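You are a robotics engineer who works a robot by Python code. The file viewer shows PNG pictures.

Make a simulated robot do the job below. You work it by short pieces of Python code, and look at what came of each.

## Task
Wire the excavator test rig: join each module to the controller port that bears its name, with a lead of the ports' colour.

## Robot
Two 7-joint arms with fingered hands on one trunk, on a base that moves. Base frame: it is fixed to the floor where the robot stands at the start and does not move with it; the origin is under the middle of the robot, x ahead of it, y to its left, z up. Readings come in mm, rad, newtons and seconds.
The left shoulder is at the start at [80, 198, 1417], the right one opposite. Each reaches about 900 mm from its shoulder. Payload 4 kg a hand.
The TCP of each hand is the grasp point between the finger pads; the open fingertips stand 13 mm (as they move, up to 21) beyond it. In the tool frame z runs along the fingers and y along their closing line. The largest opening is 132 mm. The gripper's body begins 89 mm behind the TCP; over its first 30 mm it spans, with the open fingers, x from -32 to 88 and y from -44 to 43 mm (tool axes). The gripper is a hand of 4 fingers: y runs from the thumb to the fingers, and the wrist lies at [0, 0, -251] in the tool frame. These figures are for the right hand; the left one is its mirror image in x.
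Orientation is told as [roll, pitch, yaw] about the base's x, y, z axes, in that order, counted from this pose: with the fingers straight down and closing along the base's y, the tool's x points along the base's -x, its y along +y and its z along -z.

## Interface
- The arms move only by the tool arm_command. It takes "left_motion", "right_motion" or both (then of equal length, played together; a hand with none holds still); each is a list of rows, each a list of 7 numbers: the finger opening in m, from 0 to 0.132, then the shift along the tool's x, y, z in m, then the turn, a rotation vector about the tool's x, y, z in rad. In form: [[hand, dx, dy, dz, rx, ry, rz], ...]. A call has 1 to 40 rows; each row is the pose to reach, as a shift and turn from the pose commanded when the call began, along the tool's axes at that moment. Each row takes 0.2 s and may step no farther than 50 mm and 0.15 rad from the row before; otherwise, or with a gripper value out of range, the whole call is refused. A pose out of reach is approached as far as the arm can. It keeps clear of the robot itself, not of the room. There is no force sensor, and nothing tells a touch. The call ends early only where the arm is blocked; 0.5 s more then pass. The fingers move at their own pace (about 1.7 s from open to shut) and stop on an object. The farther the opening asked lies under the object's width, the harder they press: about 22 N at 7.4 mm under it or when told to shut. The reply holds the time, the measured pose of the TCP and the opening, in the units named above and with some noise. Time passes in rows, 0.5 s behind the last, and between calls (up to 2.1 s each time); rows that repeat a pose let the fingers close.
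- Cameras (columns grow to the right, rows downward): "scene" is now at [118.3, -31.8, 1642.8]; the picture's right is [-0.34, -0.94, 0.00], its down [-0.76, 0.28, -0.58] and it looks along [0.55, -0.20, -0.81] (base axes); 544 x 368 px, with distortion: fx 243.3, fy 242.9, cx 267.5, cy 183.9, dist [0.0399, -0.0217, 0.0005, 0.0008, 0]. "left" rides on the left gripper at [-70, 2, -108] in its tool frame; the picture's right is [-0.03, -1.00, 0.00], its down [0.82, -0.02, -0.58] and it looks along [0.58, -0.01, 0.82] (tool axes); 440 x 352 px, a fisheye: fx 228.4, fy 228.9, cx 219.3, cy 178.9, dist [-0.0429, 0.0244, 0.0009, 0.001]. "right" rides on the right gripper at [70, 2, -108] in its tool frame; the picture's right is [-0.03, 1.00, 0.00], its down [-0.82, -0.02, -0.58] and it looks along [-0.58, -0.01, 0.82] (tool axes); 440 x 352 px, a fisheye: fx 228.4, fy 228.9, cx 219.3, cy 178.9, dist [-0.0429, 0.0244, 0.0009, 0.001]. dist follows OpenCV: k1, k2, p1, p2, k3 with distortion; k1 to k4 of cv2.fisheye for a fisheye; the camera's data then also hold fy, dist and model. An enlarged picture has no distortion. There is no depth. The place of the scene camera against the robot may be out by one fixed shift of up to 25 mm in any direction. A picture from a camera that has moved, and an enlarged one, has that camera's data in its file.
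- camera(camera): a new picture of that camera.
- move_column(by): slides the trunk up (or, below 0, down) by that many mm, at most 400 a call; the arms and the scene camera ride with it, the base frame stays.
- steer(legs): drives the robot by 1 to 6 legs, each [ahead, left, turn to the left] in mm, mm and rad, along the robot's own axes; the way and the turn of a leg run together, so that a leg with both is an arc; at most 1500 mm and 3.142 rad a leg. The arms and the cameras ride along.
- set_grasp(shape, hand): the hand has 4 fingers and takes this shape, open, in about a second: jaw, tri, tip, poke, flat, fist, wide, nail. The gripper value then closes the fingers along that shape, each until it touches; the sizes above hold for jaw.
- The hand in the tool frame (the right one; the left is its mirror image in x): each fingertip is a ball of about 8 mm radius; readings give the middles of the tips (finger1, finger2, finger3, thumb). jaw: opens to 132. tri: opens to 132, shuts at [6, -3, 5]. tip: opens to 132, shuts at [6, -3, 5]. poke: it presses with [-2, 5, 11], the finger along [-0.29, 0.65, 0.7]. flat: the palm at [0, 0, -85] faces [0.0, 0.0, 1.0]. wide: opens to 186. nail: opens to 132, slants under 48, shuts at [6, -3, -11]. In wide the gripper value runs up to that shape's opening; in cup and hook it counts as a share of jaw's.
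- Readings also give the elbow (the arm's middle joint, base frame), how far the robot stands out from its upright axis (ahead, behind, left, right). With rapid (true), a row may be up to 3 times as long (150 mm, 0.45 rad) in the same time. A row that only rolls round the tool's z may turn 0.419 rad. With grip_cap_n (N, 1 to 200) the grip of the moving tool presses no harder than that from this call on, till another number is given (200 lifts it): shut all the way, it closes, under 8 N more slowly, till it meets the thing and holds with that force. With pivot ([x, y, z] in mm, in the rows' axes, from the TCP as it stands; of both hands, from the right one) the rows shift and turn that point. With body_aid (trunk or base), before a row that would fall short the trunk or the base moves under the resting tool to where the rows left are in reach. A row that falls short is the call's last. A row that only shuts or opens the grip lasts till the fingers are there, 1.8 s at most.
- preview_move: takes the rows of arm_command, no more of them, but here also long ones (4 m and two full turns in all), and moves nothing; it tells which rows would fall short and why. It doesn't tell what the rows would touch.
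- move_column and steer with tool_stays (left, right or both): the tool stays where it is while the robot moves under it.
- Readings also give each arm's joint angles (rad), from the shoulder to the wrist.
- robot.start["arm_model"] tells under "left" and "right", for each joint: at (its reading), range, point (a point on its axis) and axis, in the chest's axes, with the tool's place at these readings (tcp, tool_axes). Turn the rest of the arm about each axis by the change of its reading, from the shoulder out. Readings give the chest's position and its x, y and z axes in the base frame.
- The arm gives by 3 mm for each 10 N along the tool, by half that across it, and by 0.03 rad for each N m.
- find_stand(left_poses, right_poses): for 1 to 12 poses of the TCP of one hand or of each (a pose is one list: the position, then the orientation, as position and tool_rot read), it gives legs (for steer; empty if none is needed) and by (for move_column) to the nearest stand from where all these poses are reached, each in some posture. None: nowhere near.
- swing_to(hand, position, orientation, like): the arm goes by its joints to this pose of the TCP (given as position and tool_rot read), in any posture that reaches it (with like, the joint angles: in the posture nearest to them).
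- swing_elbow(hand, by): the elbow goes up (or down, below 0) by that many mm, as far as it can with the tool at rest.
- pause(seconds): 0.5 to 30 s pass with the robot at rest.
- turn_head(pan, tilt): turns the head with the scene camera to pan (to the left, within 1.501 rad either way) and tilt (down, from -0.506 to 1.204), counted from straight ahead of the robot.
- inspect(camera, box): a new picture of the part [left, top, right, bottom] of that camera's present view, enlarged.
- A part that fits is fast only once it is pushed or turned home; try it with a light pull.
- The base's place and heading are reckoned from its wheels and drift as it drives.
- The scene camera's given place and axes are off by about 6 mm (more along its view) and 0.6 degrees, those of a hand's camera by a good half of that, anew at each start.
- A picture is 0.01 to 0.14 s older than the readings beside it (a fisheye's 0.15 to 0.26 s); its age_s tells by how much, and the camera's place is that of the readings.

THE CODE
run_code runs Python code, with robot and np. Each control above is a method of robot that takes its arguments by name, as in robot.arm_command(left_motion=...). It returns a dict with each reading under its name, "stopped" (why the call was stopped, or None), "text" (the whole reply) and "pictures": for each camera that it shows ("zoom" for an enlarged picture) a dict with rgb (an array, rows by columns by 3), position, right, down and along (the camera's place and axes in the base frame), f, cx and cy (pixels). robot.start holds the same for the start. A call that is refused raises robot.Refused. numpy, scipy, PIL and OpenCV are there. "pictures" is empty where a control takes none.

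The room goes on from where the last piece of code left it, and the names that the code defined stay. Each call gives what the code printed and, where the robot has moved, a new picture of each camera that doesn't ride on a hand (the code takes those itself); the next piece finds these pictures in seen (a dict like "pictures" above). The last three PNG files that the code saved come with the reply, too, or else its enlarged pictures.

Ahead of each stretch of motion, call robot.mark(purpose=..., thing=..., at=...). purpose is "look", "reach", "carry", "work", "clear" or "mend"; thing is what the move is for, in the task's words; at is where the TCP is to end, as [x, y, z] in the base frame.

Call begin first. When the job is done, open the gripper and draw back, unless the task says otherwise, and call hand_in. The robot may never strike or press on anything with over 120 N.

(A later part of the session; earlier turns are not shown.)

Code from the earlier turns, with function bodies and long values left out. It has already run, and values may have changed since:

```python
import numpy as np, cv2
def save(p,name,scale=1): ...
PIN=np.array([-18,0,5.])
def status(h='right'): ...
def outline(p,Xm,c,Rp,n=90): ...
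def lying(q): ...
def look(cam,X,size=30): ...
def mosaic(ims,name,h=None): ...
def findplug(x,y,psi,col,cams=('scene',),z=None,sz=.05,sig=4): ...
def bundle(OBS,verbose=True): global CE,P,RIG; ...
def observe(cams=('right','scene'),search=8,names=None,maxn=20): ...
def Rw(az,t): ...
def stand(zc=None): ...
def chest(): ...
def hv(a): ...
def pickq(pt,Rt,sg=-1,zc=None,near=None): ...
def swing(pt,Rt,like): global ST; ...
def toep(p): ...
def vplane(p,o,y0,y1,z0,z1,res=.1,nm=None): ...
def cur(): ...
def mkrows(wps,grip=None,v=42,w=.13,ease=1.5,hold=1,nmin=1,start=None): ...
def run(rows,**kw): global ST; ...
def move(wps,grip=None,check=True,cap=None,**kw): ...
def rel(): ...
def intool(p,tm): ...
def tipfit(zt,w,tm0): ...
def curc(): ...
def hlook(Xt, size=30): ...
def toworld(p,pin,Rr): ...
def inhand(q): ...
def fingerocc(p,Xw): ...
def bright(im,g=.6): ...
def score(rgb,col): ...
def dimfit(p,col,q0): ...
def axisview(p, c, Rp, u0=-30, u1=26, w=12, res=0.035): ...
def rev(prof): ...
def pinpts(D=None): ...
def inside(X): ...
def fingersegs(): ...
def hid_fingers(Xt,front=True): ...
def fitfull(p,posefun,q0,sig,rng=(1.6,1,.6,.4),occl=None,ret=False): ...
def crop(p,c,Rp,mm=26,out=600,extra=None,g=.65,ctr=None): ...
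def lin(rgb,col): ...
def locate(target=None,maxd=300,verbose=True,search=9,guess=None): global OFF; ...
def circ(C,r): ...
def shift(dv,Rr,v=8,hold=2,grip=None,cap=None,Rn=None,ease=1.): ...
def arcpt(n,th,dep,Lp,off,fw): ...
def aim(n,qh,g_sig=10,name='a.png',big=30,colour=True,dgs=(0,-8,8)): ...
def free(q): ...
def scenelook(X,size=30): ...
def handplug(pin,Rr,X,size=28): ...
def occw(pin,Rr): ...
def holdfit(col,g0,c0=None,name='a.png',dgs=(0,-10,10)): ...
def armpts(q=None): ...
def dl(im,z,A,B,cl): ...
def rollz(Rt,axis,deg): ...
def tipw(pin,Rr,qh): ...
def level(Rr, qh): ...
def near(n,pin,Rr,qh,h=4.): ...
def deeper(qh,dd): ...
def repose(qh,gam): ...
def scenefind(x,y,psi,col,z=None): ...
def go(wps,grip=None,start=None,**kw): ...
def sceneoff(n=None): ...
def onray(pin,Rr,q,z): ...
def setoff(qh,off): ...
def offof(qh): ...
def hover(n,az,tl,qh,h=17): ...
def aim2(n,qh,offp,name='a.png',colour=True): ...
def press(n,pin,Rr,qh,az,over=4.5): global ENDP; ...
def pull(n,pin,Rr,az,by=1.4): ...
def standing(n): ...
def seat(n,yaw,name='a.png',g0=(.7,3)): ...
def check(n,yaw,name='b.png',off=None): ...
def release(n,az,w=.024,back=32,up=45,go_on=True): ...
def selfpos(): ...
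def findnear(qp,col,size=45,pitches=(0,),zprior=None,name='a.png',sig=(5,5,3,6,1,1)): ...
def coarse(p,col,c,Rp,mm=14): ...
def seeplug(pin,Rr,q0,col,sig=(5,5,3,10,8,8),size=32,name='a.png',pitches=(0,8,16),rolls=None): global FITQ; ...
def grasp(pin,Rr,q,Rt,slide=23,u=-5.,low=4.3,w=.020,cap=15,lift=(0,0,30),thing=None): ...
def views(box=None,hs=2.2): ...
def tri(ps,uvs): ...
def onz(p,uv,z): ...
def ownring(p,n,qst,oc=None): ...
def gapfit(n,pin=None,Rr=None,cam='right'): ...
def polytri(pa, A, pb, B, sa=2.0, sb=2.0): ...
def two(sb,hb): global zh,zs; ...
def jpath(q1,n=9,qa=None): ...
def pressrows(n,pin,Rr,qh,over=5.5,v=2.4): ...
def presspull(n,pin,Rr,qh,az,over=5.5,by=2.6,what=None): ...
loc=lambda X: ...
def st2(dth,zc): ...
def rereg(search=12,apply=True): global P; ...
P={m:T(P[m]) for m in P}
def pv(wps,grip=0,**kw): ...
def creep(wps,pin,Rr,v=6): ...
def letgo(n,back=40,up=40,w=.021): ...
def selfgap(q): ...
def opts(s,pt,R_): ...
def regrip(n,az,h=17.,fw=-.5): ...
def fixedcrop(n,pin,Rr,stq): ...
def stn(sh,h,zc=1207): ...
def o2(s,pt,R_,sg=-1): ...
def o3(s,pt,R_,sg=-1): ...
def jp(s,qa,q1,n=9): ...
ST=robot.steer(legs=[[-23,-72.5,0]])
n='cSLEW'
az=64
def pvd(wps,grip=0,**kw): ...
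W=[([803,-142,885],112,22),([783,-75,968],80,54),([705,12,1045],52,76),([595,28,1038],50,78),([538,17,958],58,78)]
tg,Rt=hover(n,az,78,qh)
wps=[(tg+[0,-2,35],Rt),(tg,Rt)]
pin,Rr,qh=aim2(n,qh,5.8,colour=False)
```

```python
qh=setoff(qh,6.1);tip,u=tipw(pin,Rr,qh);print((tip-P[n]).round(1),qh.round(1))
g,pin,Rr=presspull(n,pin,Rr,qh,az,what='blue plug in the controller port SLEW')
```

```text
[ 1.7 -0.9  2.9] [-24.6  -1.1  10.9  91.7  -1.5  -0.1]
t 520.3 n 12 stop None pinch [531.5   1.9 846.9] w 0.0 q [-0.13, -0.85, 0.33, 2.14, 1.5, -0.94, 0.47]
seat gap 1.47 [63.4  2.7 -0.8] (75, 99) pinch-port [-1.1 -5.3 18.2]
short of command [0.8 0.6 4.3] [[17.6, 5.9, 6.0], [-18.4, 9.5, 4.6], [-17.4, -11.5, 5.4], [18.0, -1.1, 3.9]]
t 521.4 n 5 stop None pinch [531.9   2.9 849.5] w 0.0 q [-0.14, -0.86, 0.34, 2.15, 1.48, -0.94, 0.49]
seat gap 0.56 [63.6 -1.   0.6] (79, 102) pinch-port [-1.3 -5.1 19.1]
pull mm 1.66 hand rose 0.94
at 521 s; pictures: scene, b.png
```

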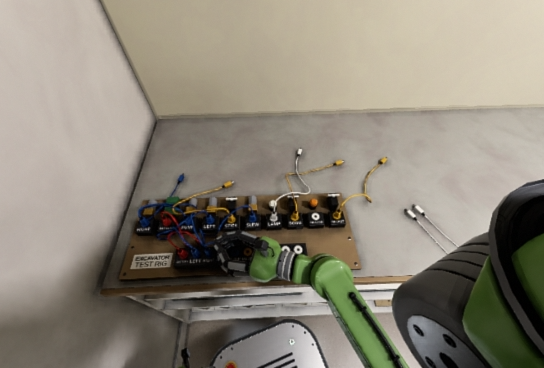

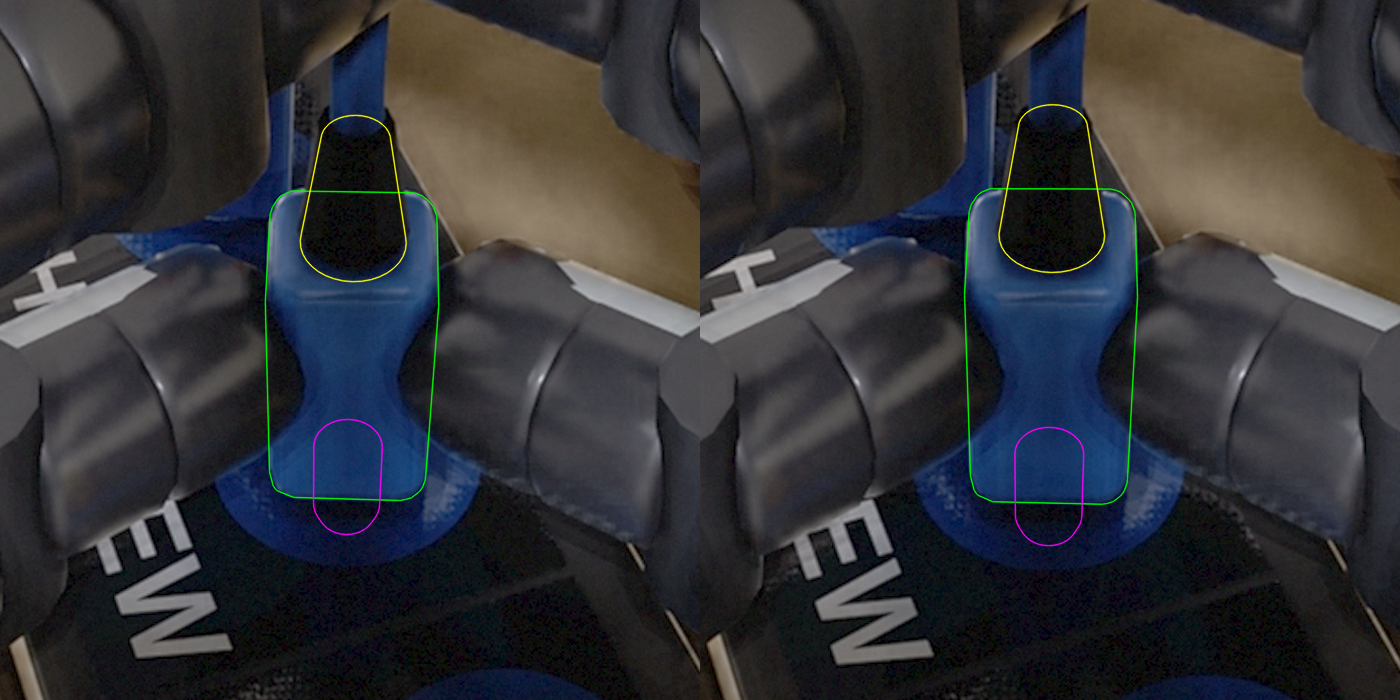

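```python
letgo(n)
pin,Rr=locate(verbose=False)
save(np.hstack([gapfit(n,pin,Rr),gapfit('cRIGHT',pin,Rr)]),'a.png')
views([125,150,290,280],None)
qs=scenefind(808,139,-20,'b')
```

```text
t 523.5 n 6 stop None pinch [518.5 -24.1 864.8] w 21.1 q [0.04, -0.93, 0.34, 2.23, 1.59, -1.15, 0.5] right hand out of reach, approached as far as the arm can: row 5 (row 5: the arm would meet the robot's body; short by 24.0 mm and 0.0 rad)
cSLEW right gap 0.89 [63.2 -0.5  0.5] (115, 146) ring pts 91 elev 48 dist 193
cRIGHT right gap 1.16 [61.3 -1.2  3. ] (127, 150) ring pts 56 elev 42 dist 215
scene plug [806.5 140.  802.7 -18.8   1.7   0.3] (123, 155)
at 523 s; pictures: scene, a.png, z.png
```

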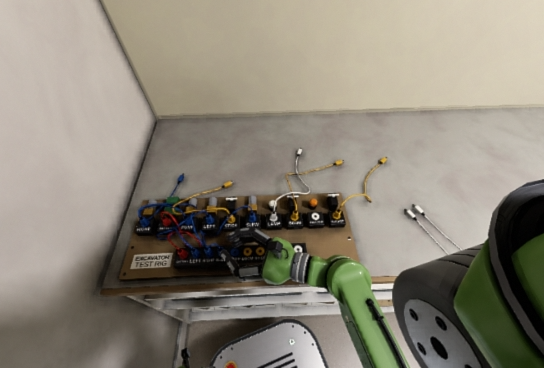

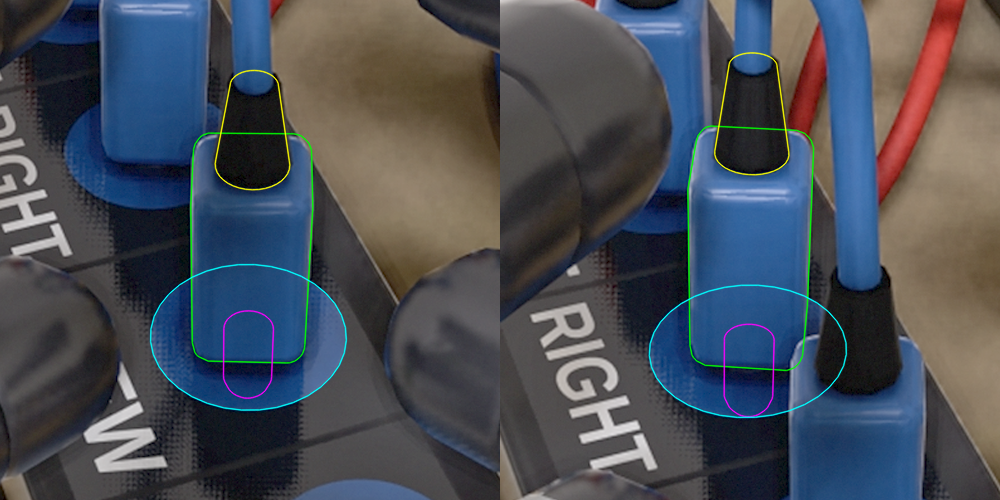

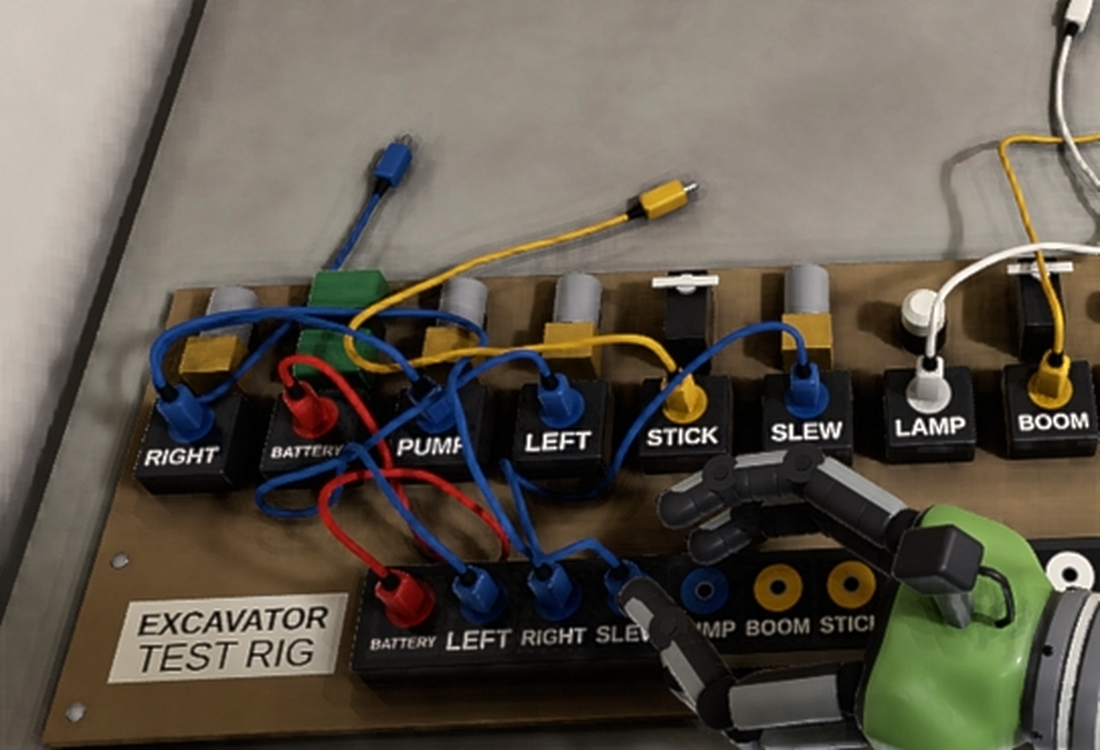

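```python
c,Rp=free(qs);d=Rp[:,0];pre=c-18*d+[0,0,30];Rg=Rw(qs[3]+180,1)
W=[([526,-12,925],58,78),([590,30,995],54,77),([700,105,1020],72,64)]
wps=[(p_,Rw(a,t)) for p_,a,t in W]
pvd(wps,.021)
s2=stand(1168)
for p_,a,t in[([750,130,950],105,40),([780,143,890],140,14),(pre,161,1),(c-5*d+[0,0,4],161,1)]:print(o3(s2,p_,Rw(a,t)))
for sh,h in[(60,-.1),(76,-.1),(90,0)]:
    print(sh,h)
    for m in['cPUMP','cBOOM','cSTICK']:print('   ',m,o3(stn(sh,h,1175),P[m]+[0,0,17],Rw(64,78)),o3(stn(sh,h,1207),P[m]+[0,0,17],Rw(64,78)))
```

```text
10 ok
0.53 [-0.3,0.6,0.9,0.6,1.5,-2.3,1.3] [165,-174,-141] [330,-131,-119]          
0.44 [-0.4,1.3,-0.0,0.5,1.1,-2.4,0.7] [225,-131,-46] [381,-62,-60]            
0.38 [-0.5,1.2,-0.1,0.6,0.8,-2.2,0.3] [215,-122,-60] [362,-41,-98]            
0.29 [-0.5,1.3,-0.1,0.3,0.6,-1.9,0.1] [222,-121,-40] [373,-42,-63]            
60 -0.1
    cPUMP 0.39 [-0.3,-0.8,0.5,2.1,1.5,-1.2,0.7] [-34,-228,-121] [-44,-231,-293]          0.40 [-0.3,-0.7,0.5,2.0,1.6,-1.2,0.6] [-32,-228,-123] [-46,-232,-294]         
    cBOOM 0.39 [-0.1,-0.8,0.4,2.1,1.7,-1.4,0.7] [-37,-208,-122] [-54,-209,-293]          0.41 [-0.1,-0.7,0.4,2.0,1.7,-1.4,0.6] [-35,-207,-124] [-56,-209,-294]         
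    cSTICK 0.39 [0.1,-0.8,0.4,2.1,1.8,-1.6,0.8] [-37,-186,-122] [-54,-185,-293]           0.41 [0.1,-0.7,0.4,2.0,1.8,-1.6,0.7] [-35,-186,-124] [-56,-184,-294]          
76 -0.1
    cPUMP 0.39 [-0.4,-0.8,0.5,2.0,1.4,-1.1,0.8] [-31,-238,-121] [-36,-240,-293]          0.42 [-0.4,-0.6,0.2,2.1,1.5,-1.1,0.7] [-8,-229,-141] [-38,-240,-309]          
    cBOOM 0.39 [-0.2,-0.8,0.5,2.1,1.6,-1.3,0.7] [-36,-218,-122] [-50,-221,-293]          0.41 [-0.2,-0.7,0.4,2.0,1.6,-1.3,0.6] [-34,-218,-123] [-52,-221,-294]         
    cSTICK 0.39 [0.0,-0.8,0.4,2.1,1.7,-1.5,0.8] [-38,-197,-122] [-55,-197,-293]           0.41 [0.0,-0.7,0.4,2.0,1.7,-1.5,0.6] [-36,-197,-124] [-57,-197,-294]          
90 0
    cPUMP 0.40 [-0.3,-0.8,0.4,2.1,1.4,-1.1,0.8] [-31,-234,-123] [-53,-241,-293]          0.42 [-0.3,-0.7,0.4,2.1,1.4,-1.0,0.6] [-29,-233,-124] [-55,-242,-294]         
    cBOOM 0.34 [-0.1,-0.7,0.3,2.2,1.5,-1.3,0.7] [-33,-212,-125] [-69,-217,-293]          0.41 [-0.1,-0.7,0.3,2.2,1.6,-1.2,0.6] [-31,-212,-127] [-71,-218,-294]         
    cSTICK 0.31 [0.1,-0.7,0.3,2.3,1.7,-1.5,0.8] [-33,-189,-126] [-74,-187,-293]           0.38 [0.1,-0.7,0.2,2.2,1.7,-1.5,0.6] [-30,-190,-129] [-76,-187,-294]
at 523 s; pictures: scene
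```

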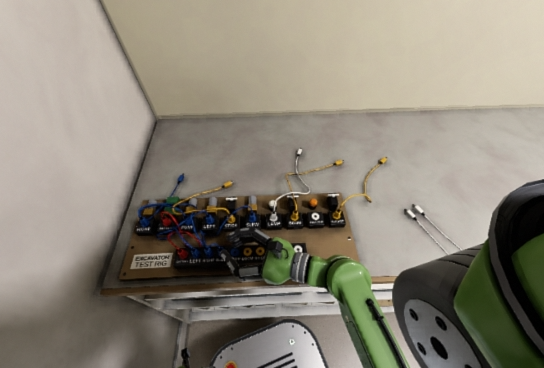

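```python
robot.mark(purpose='reach',thing='blue PUMP lead, second plug',at=(c-5*d+[0,0,4]-Rg@PIN).tolist())
go(wps,.021,hold=0)
ST=robot.move_column(by=-45);status();print(stand())
wps=[([752,130,948],Rw(105,40)),([780,144,888],Rw(140,14)),(pre,Rg)]
if pvd(wps,.02):
    go(wps,.020,hold=2)
    pin,Rr,q=findnear(qs,'b');print(q.round(1),pin.round(1),(q[:3]-qs[:3]).round(1))
    views(None)
```

```text
t 526.3 n 9 stop None pinch [ 701.5  108.3 1018.1] w 21.0 q [-0.24, -0.23, 1.12, 1.42, 1.23, -1.68, 1.51]
t 527.5 stop None right [700.8, 110.6, 991.3] [-0.003, 1.116, -1.892] w 21.0 q [-0.237, -0.213, 1.087, 1.443, 1.227, -1.691, 1.522]
(182.8, -86.5, np.float64(0.21300703271229668), 1166.2)
18 ok
t 532.0 n 19 stop None pinch [789.5 147.3 833.1] w 20.1 q [-0.5, 1.15, 0.03, 0.58, 0.8, -2.22, 0.26]
plug [803.7 134.7 805.6 -19.5   2.3   1.5] (129, 144)
height over plug: by size 29.3, by reading 29.8
[803.9 134.6 805.2 -19.5   2.3   1.5] [787.9 147.8 834.8] [-2.6 -5.4  2.6]
at 532 s; pictures: scene, a.png, h.png
```

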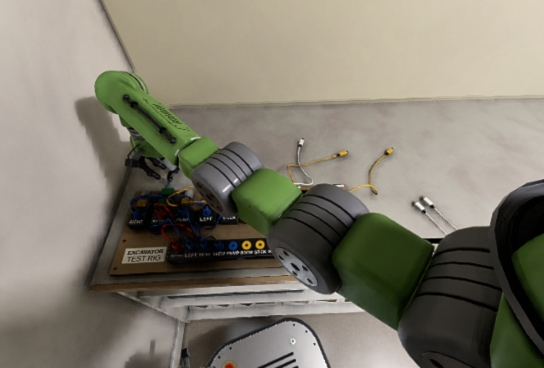

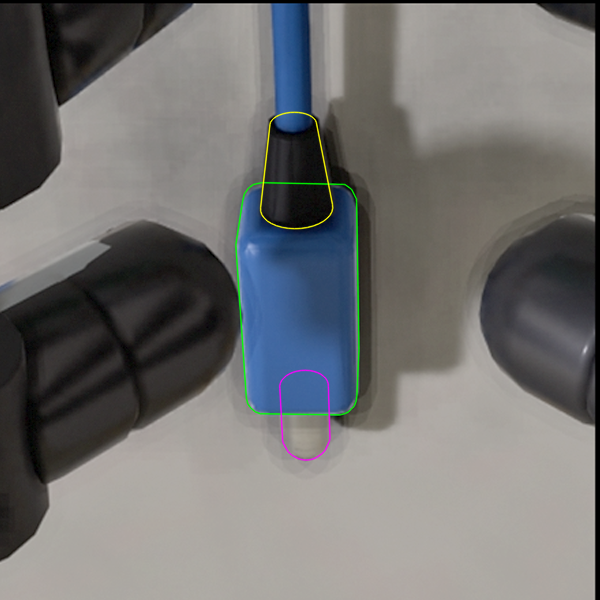

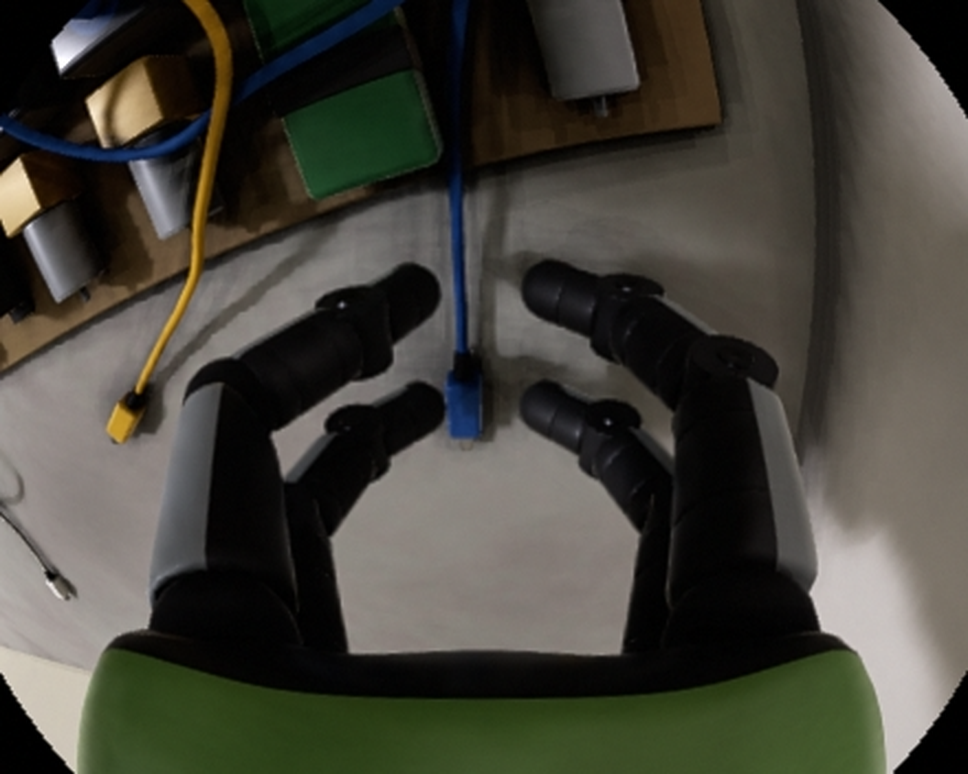

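```python
q[4]=0;c_,Rp_=free(q);tg=c_-5*Rp_[:,0]+[0,0,4.0]
if pv([(tg+[0,0,9],Rg),(tg,Rg)],.02,v=8,start=(pin,Rr)):
    tg=grasp(pin,Rr,q,Rw(q[3]+180,1),slide=0,low=4.0,thing='blue PUMP lead, second plug',lift=(-4,1,26))
    qh=holdfit('b',90)
    views(None)
```

```text
7 every row is in reach
t 535.0 n 8 stop None pinch [803.3 134.5 809.5] w 0.2 q [-0.48, 1.16, -0.02, 0.56, 0.75, -2.12, 0.18]
short [ 2.4 -1.3  2. ] [[18.3, 5.4, 6.1], [-18.0, 10.0, 5.8], [-17.7, -11.0, 4.8], [18.3, -5.5, 5.3]]
t 536.5 n 5 stop None pinch [797.6 137.  833.6] w 0.2 q [-0.48, 1.13, 0.06, 0.59, 0.81, -2.23, 0.26]
[[18.1, 3.0, 5.3], [-18.4, 9.8, 4.5], [-17.7, -11.9, 4.9], [18.3, -5.5, 5.3]]
inhand [-22.8  -0.6  10.8  90.3  -0.7  -1. ] (97, 114) pinch u,off [-4.8  0.5  5.8]
at 536 s; pictures: scene, a.png, h.png
```

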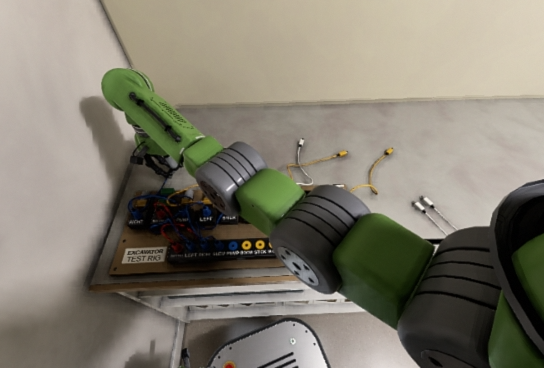

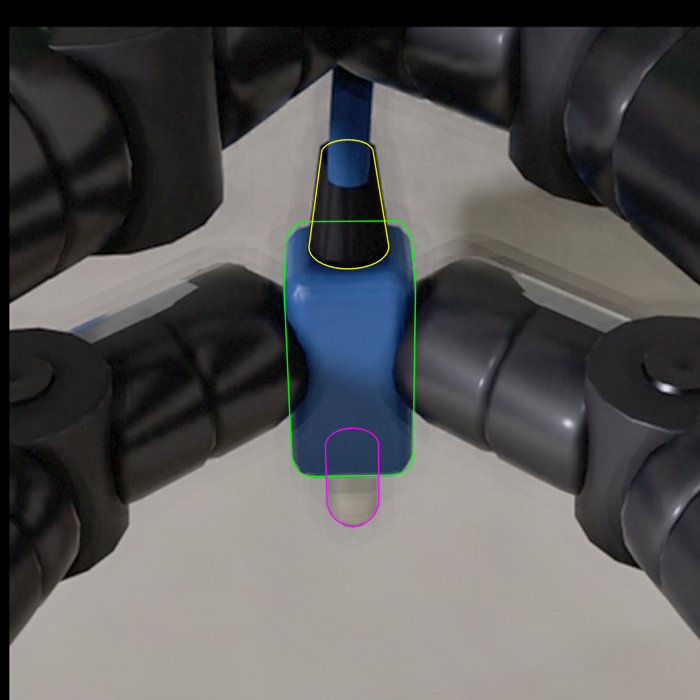

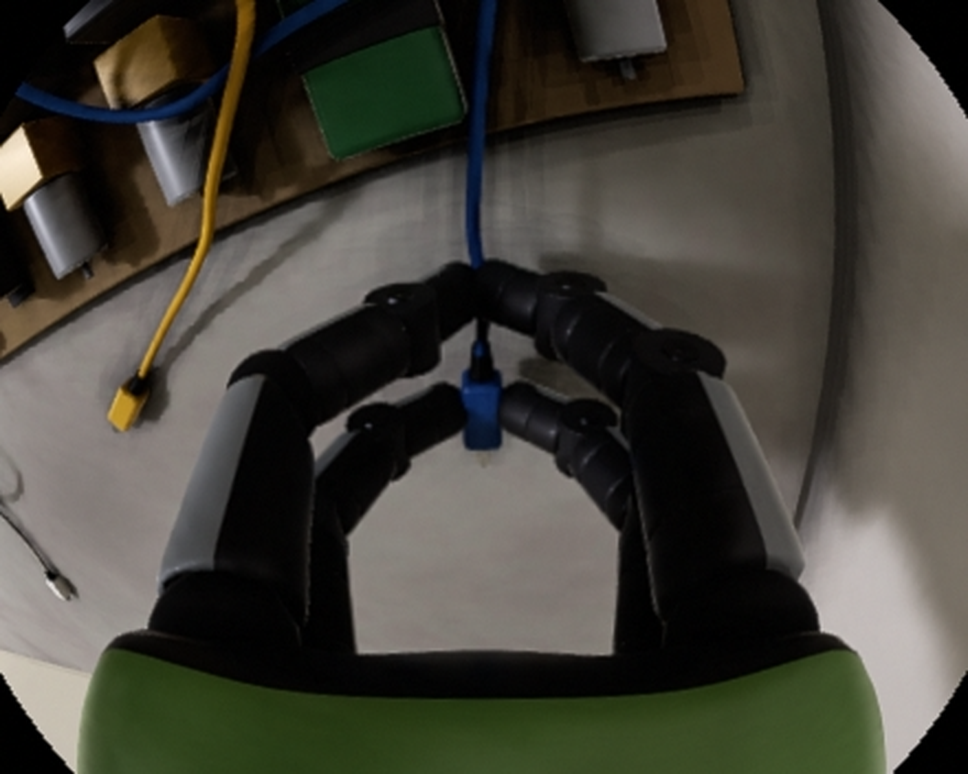

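```python
n='cPUMP'
robot.mark(purpose='carry',thing='blue PUMP lead, second plug',at=(P[n]+[0,0,17]-Rw(64,78)@PIN).tolist())
W=[([782,142,888],140,14),([752,138,950],105,42),([680,115,1000],72,72)]
wps=[(p_,Rw(a,t)) for p_,a,t in W]
if pvd(wps,0,v=26,w=.11):
    go(wps,0,v=26,w=.11,hold=1)
    print(ST['right_fingertips'])
    views([90,130,270,280])
```

```text
21 ok
t 540.9 n 21 stop None pinch [ 679.5  112.3 1001.3] w 0.2 q [-0.25, -0.27, 1.03, 1.6, 1.25, -1.58, 1.49]
[[18.1, 3.0, 5.3], [-18.4, 9.8, 4.5], [-17.7, -11.9, 4.9], [18.3, -5.5, 5.3]]
at 541 s; pictures: scene, z.png, h.png
```

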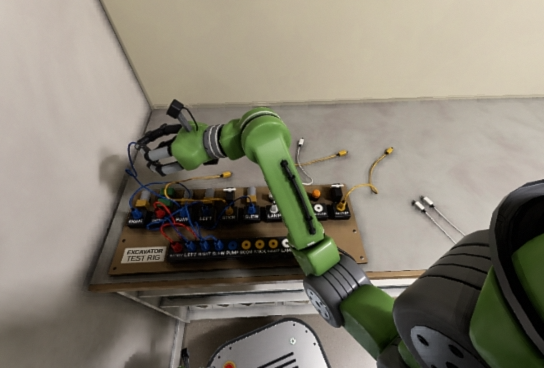

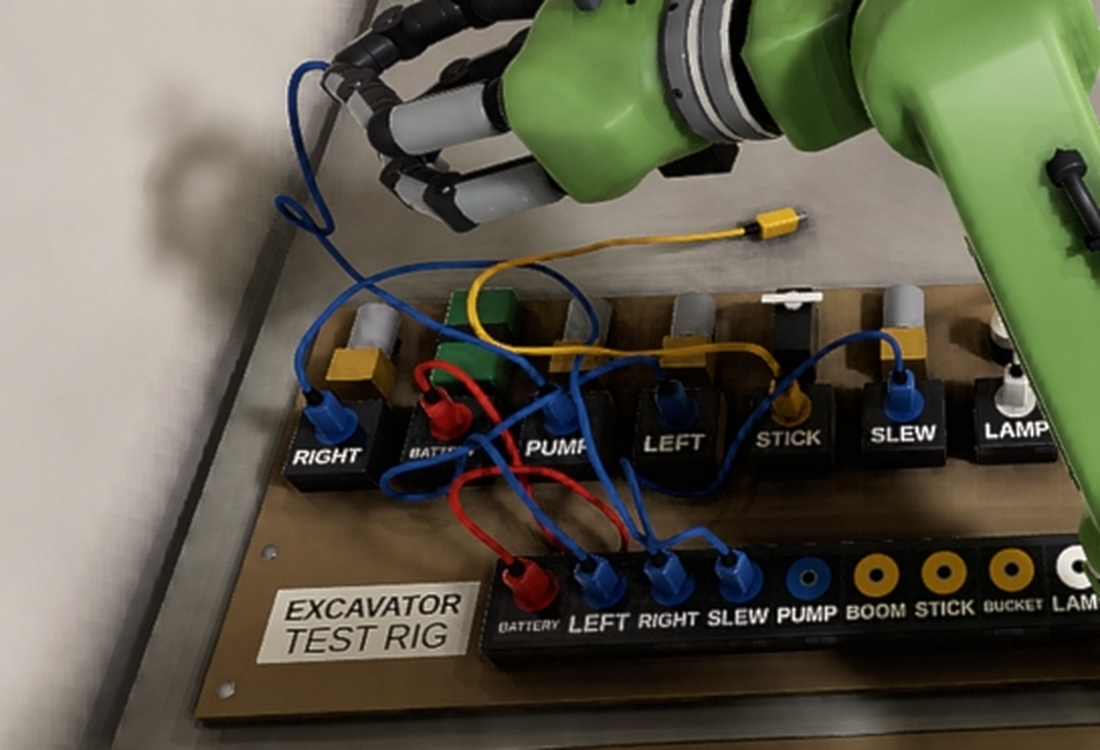

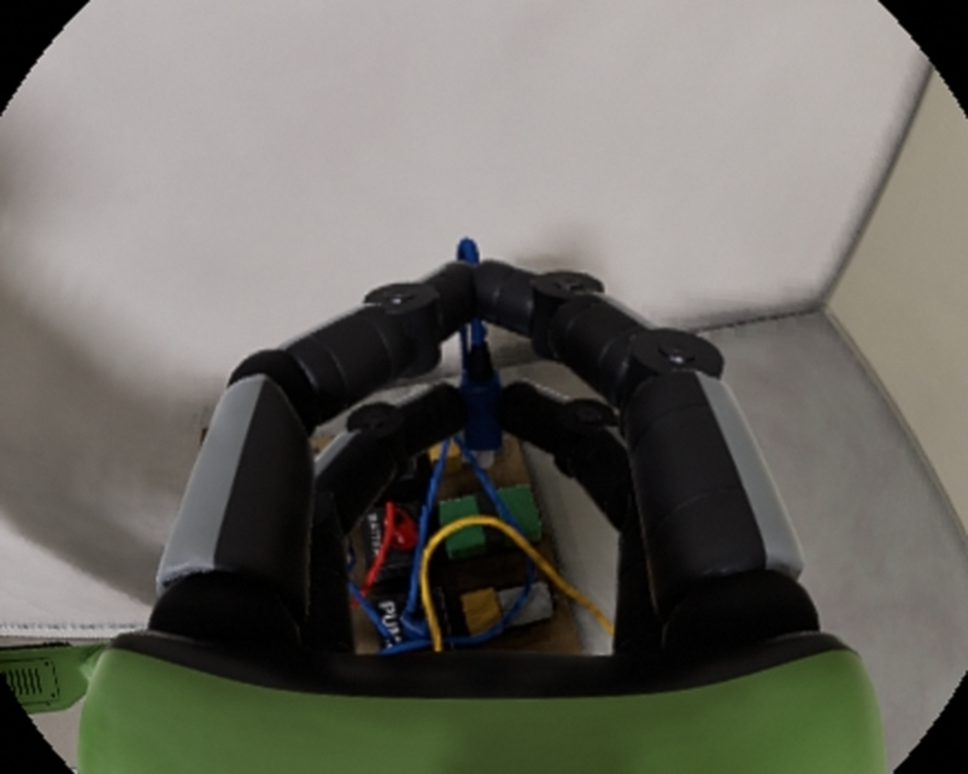

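```python
print(selfgap([0.04,-0.93,0.34,2.23,1.59,-1.15,0.5]))
ST=robot.steer(legs=[[-4,-24,-.313]],tool_stays='right');status();print(stand(),cur()[0].round())
T=rereg()
views([90,130,270,280],None)
```

```text
(array([ -57., -192., -100.]), array([-120., -189., -260.]))
t 544.0 stop None right [681.8, 113.6, 1018.5] [0.002, 1.261, -1.891] w 0.2 q [-0.607, 0.026, 0.913, 1.339, 1.175, -1.459, 1.414]
(181.3, -109.7, np.float64(-0.10438494157536252), 1163.2) [ 682.  113. 1000.]
mBEACON [ 5.2 -2.7  0. ] 10.7; cPUMP [ 5.2 -1.6  0. ] 10.65; cBOOM [ 5.2 -1.7  0. ] 10.64; cSTICK [ 5.1 -1.8  0. ] 10.66; cBUCKET [ 5.  -1.9  0. ] 10.66; 
turn -0.0018 shift [ 5.2 -2.   0. ] resid 0.64 scale 1.0043
at 544 s; pictures: scene, z.png
```

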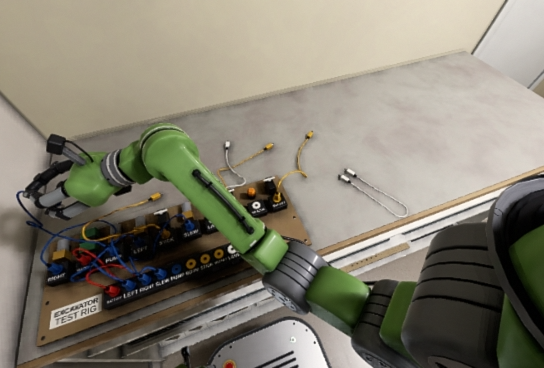

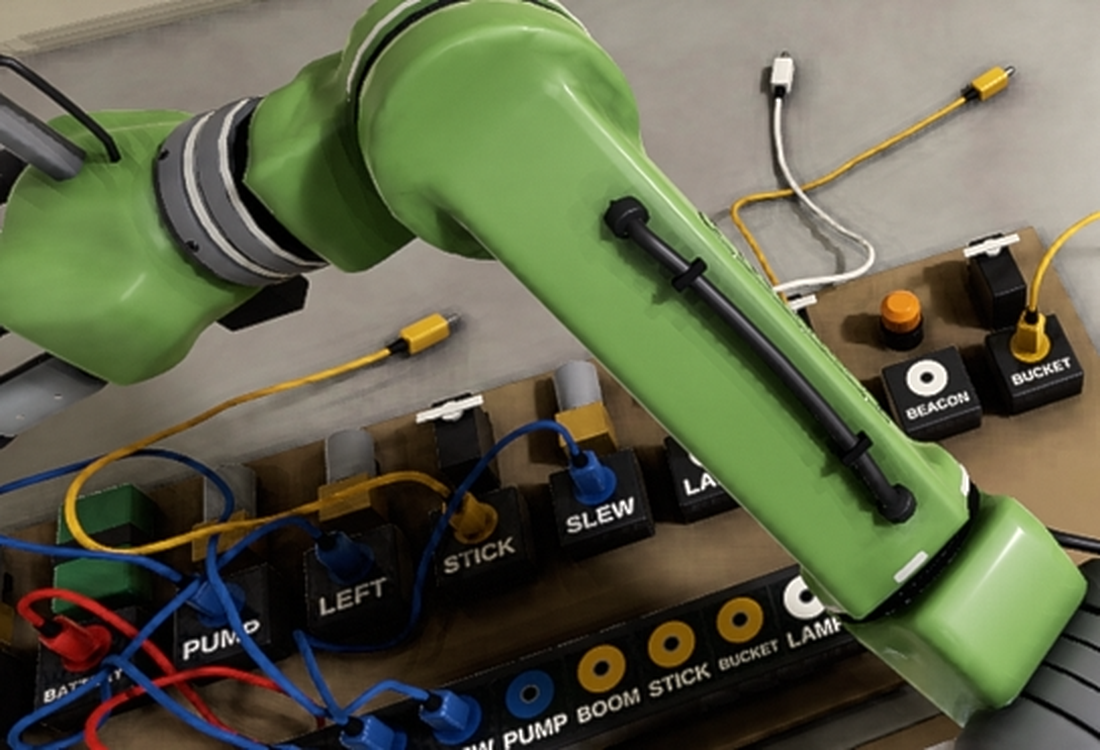

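```python
W=[([605,85,985],64,77),([548,10,940],63,78)]
wps=[(p_,Rw(a,t)) for p_,a,t in W]
if pvd(wps,0,v=20,w=.08):
    go(wps,0,v=20,w=.08,hold=1)
    print(ST['right_fingertips'])
    views([20,190,200,340])
```

```text
12 ok
t 547.1 n 12 stop None pinch [548.4  10.  941.5] w 0.2 q [-0.59, -0.7, 0.83, 2.03, 1.05, -1.16, 1.28]
[[18.1, 3.0, 5.3], [-18.4, 9.8, 4.5], [-17.7, -11.9, 4.9], [18.3, -5.5, 5.3]]
at 547 s; pictures: scene, z.png, h.png
```

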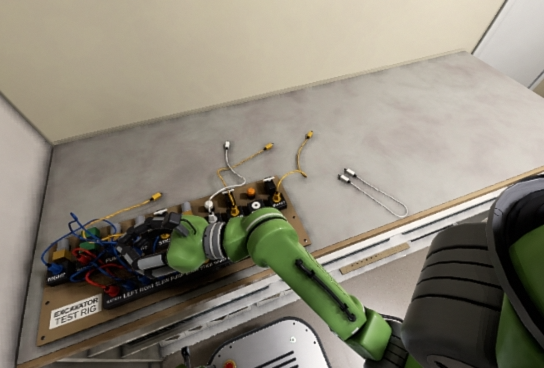

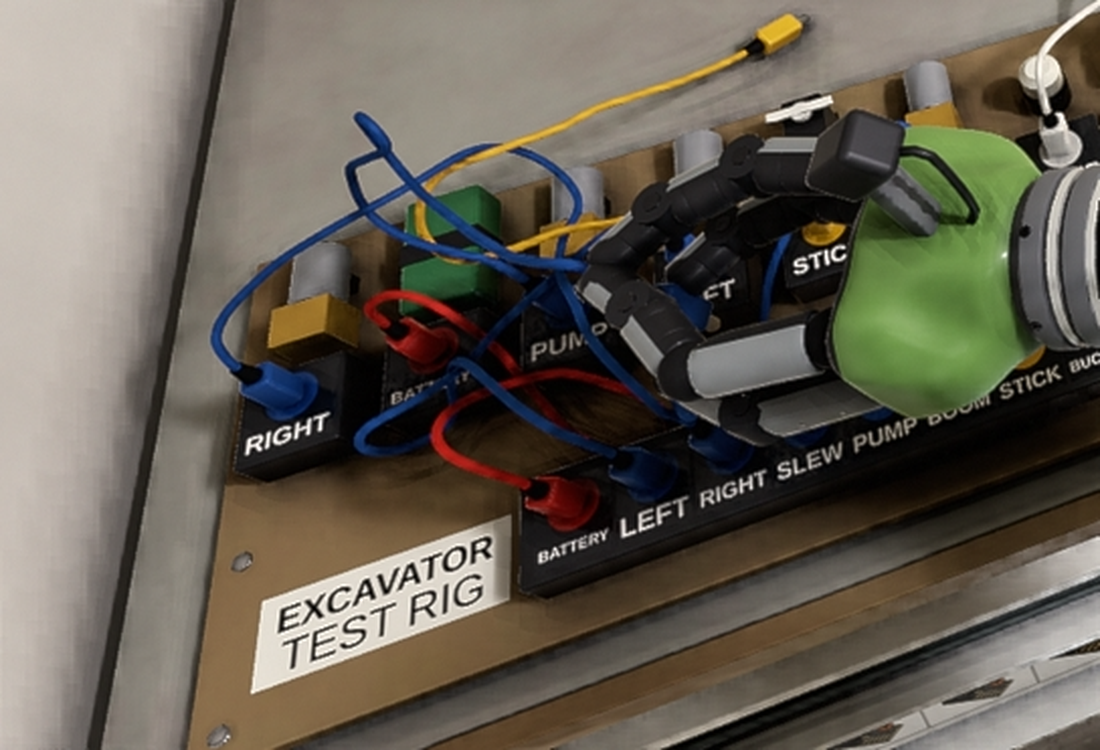

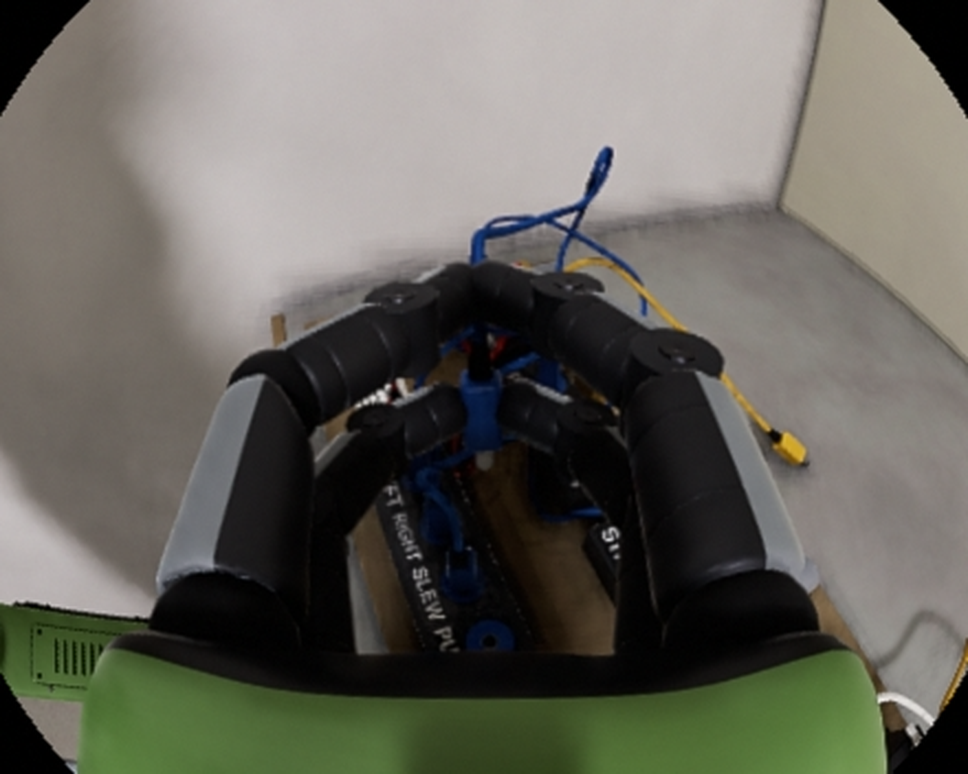

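```python
az=64
tg,Rt=hover(n,az,78,qh)
wps=[(tg+[0,-1,30],Rt),(tg,Rt)]
if pvd(wps,0,v=16,w=.05):
    go(wps,0,v=16,w=.05,hold=2)
    pin,Rr,qh=aim2(n,qh,5.8)
    views([20,190,200,340])
```

```text
9 ok
t 549.2 n 10 stop None pinch [529.9 -24.6 870.6] w 0.2 q [-0.47, -0.78, 0.64, 2.05, 1.28, -1.08, 0.92]
inhand [-21.3  -0.5   8.3  92.2   0.8  -0.8] (107, 117) pinch u,off [-3.2  0.5  3.5] | axis [-0.09 -0.23 -0.97] tilt 14.3 tip-port [-1.6 -2.4 19.5] pinch-port [-0.6 -0.5 42.3] OFF [ 3.2  2.2 -1.4]
  blended off 5.0 tip-port [-1.1 -1.3 18.1]
at 549 s; pictures: scene, a.png, z.png, h.png
```

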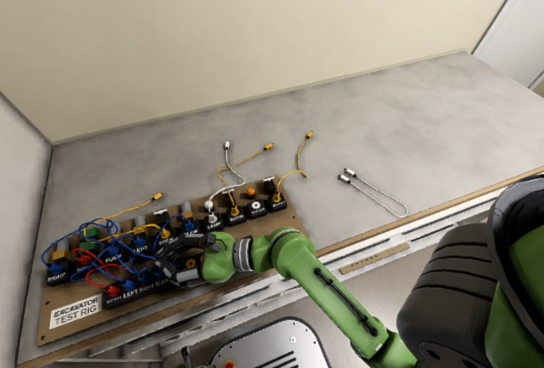

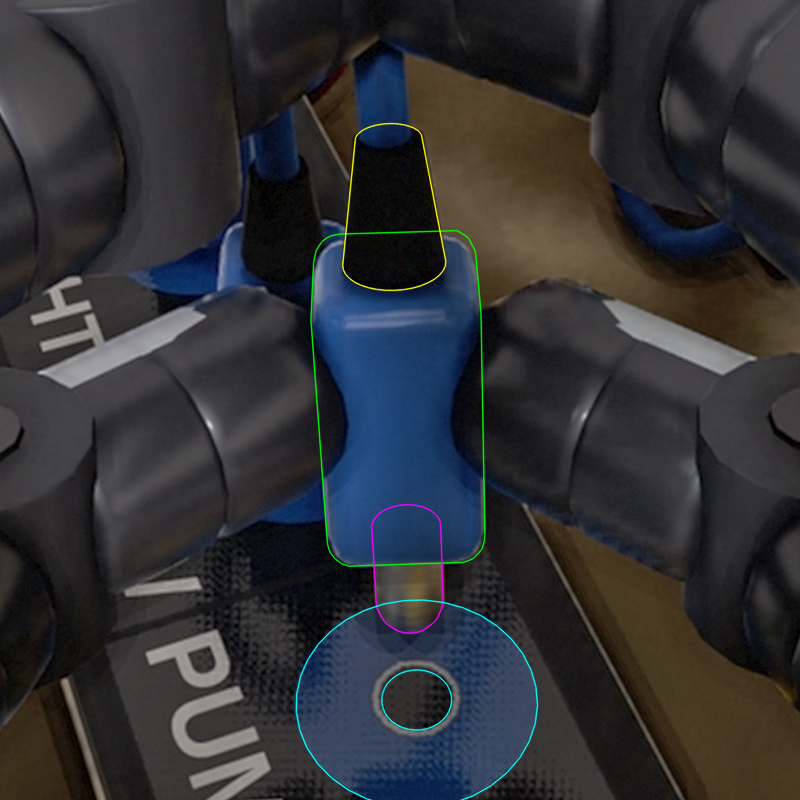

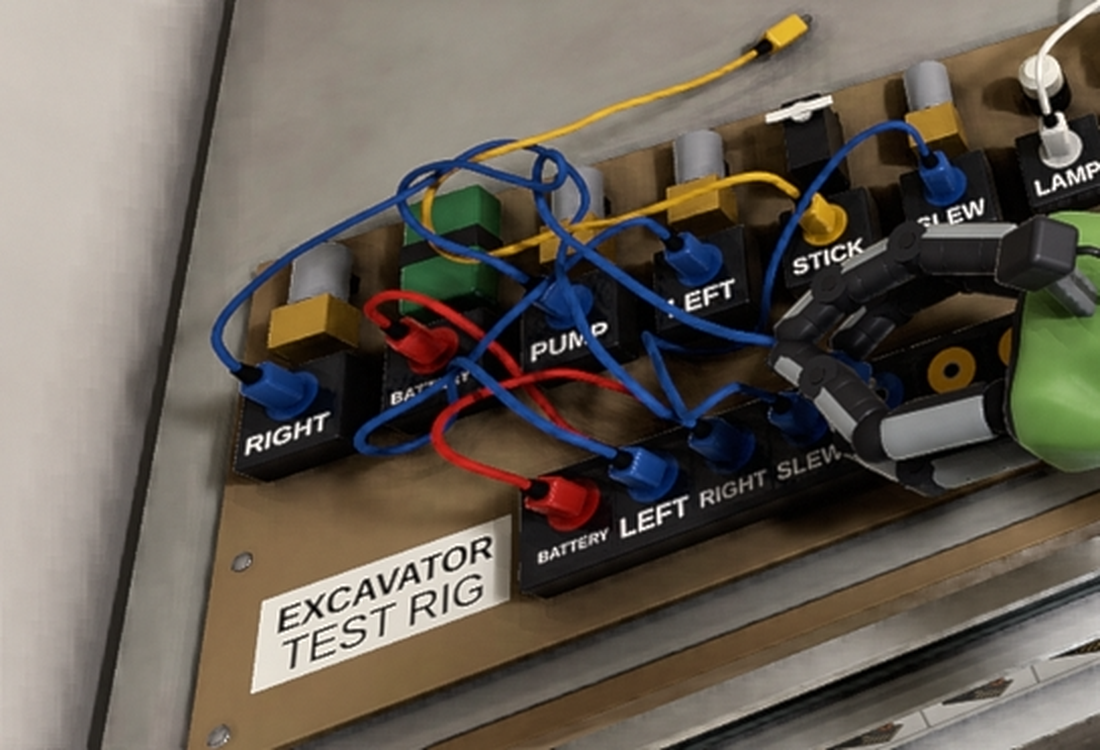

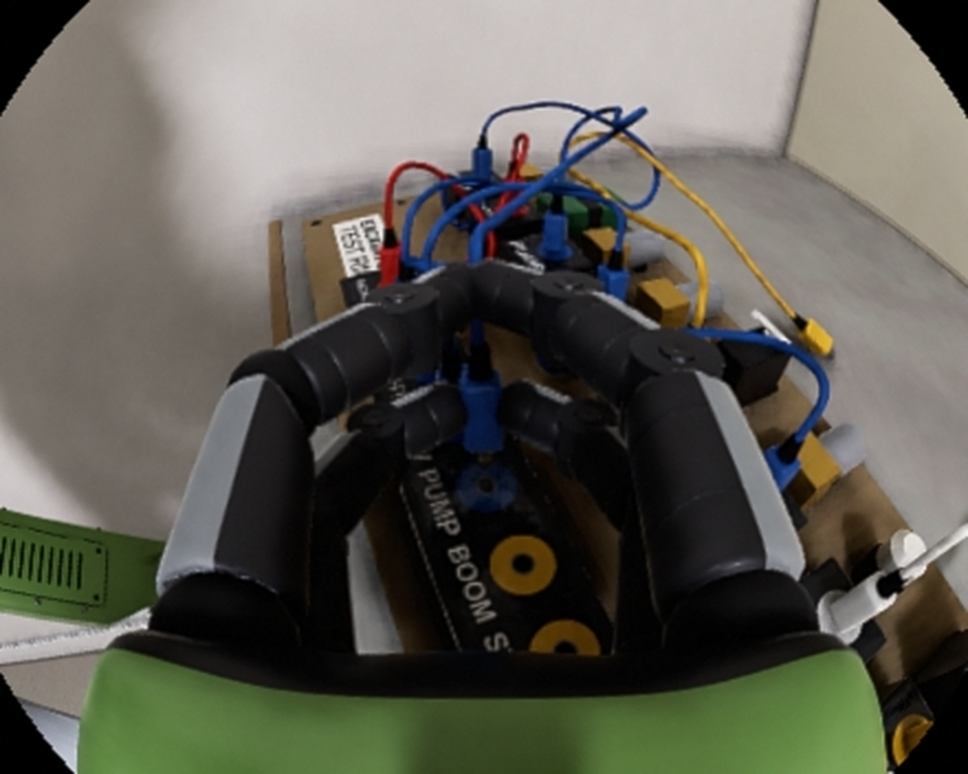

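```python
near(n,pin,Rr,qh)
pin,Rr,qh=aim2(n,qh,5.8,colour=False)
qh=setoff(qh,5.2);print((tipw(pin,Rr,qh)[0]-P[n]).round(1))
```

```text
t 550.6 n 6 stop None pinch [533.9 -23.5 857.3] w 0.2 q [-0.46, -0.76, 0.62, 2.02, 1.31, -1.06, 0.89]
inhand [-21.7  -0.5   8.7  92.8   0.8  -0.8] (102, 116) pinch u,off [-3.5  0.5  3.9] | axis [-0.11 -0.23 -0.97] tilt 14.8 tip-port [ 1.7 -0.7  4.6] pinch-port [ 3.   1.  27.8] OFF [ 3.   1.6 -1.5]
  blended off 5.1 tip-port [2.1 0.2 3.5]
[2.1 0.3 3.4]
at 552 s; pictures: scene, a.png
```

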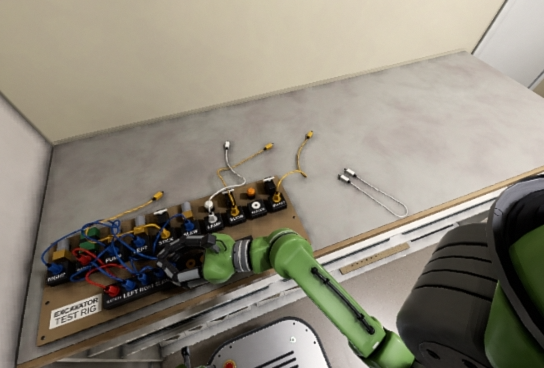

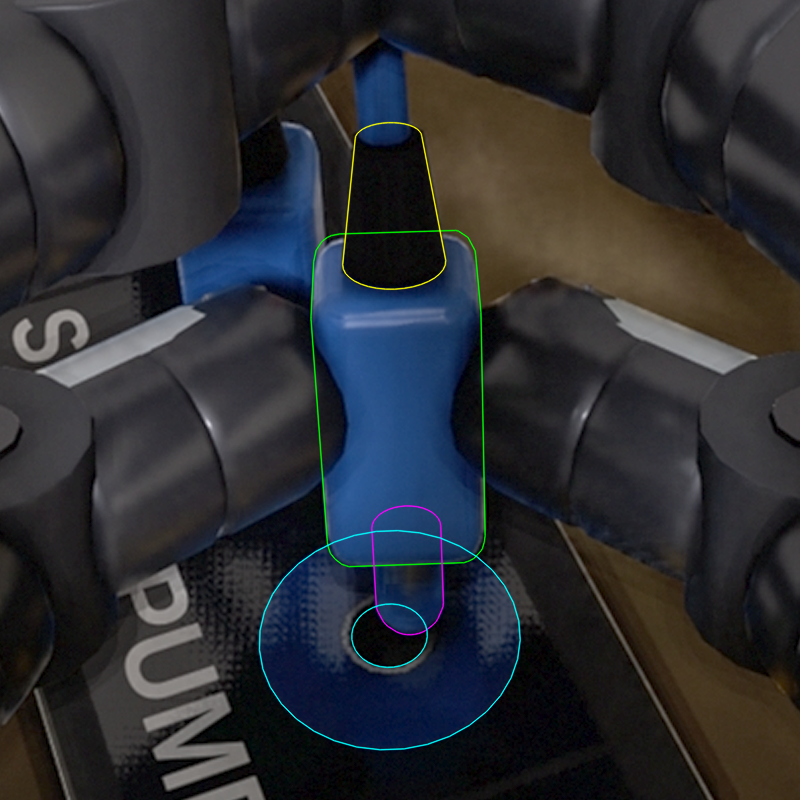

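```python
g,pin,Rr=presspull(n,pin,Rr,qh,az,what='blue plug in the controller port PUMP')
```

```text
t 554.0 n 12 stop None pinch [528.7 -28.5 846.4] w 0.2 q [-0.45, -0.76, 0.58, 2.02, 1.36, -1.04, 0.81]
seat gap 1.24 [62.6 -3.8  1.3] (75, 103) pinch-port [-1.1 -3.1 17.1]
short of command [0.6 1.8 5.3] [[18.1, 3.0, 5.3], [-18.4, 9.8, 4.5], [-18.1, -11.3, 5.0], [18.1, -5.0, 5.4]]
t 555.3 n 6 stop None pinch [528.9 -28.5 847. ] w 0.2 q [-0.45, -0.77, 0.59, 2.02, 1.34, -1.06, 0.83]
seat gap 1.06 [63.6 -3.4  1.2] (78, 104) pinch-port [-1.3 -3.5 18. ]
pull mm 1.69 hand rose 0.91
at 555 s; pictures: scene, b.png
```

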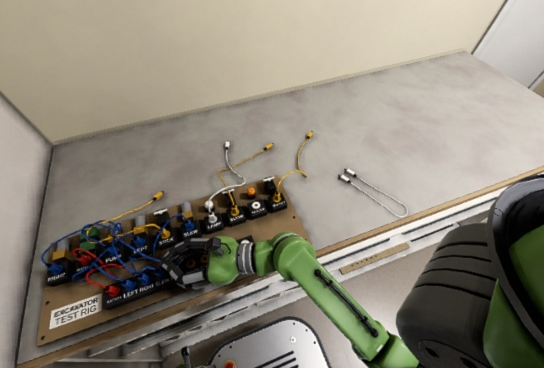

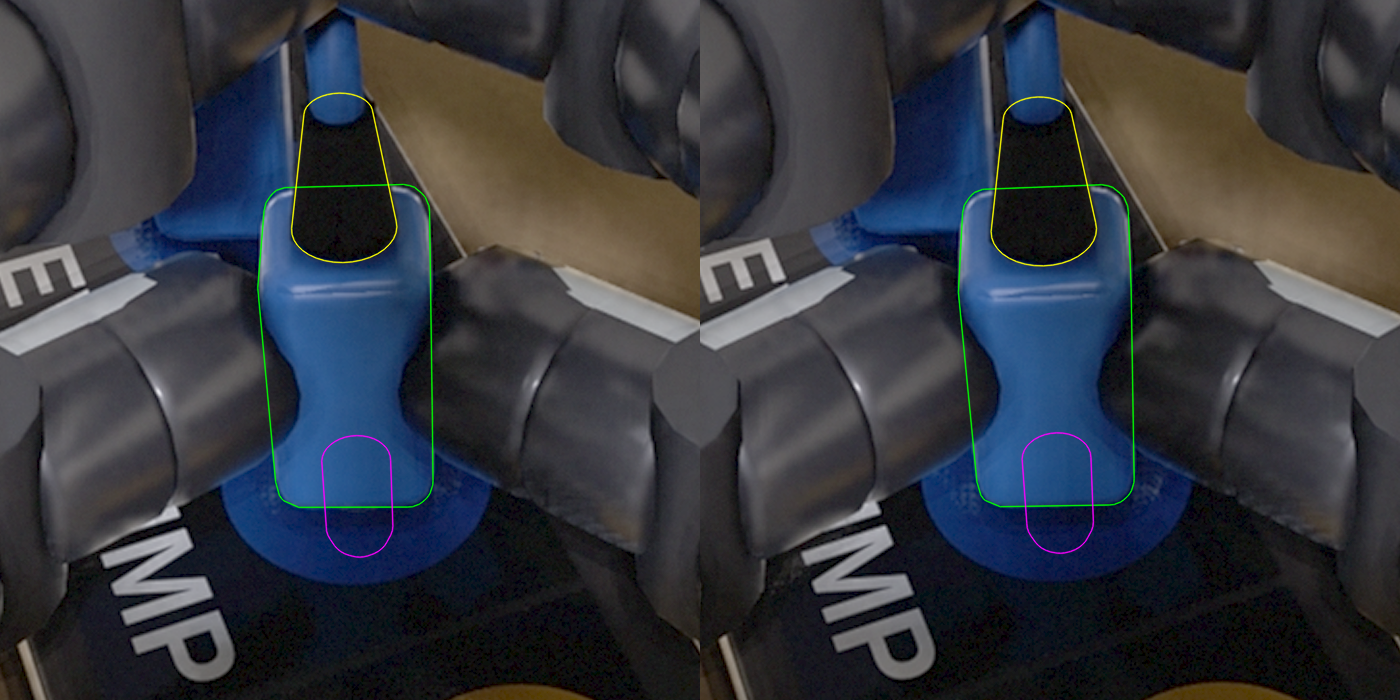

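```python
pin,Rr=locate(n,verbose=False)
ims=[gapfit(n,pin,Rr) for _ in range(2)]
save(np.hstack(ims),'a.png')
```

```text
cPUMP right gap 0.91 [64.1 -3.5  1.3] (79, 105) ring pts 54 elev 52 dist 159
cPUMP right gap 0.92 [64.1 -3.5  1.3] (79, 105) ring pts 54 elev 52 dist 159
at 555 s; pictures: a.png
```

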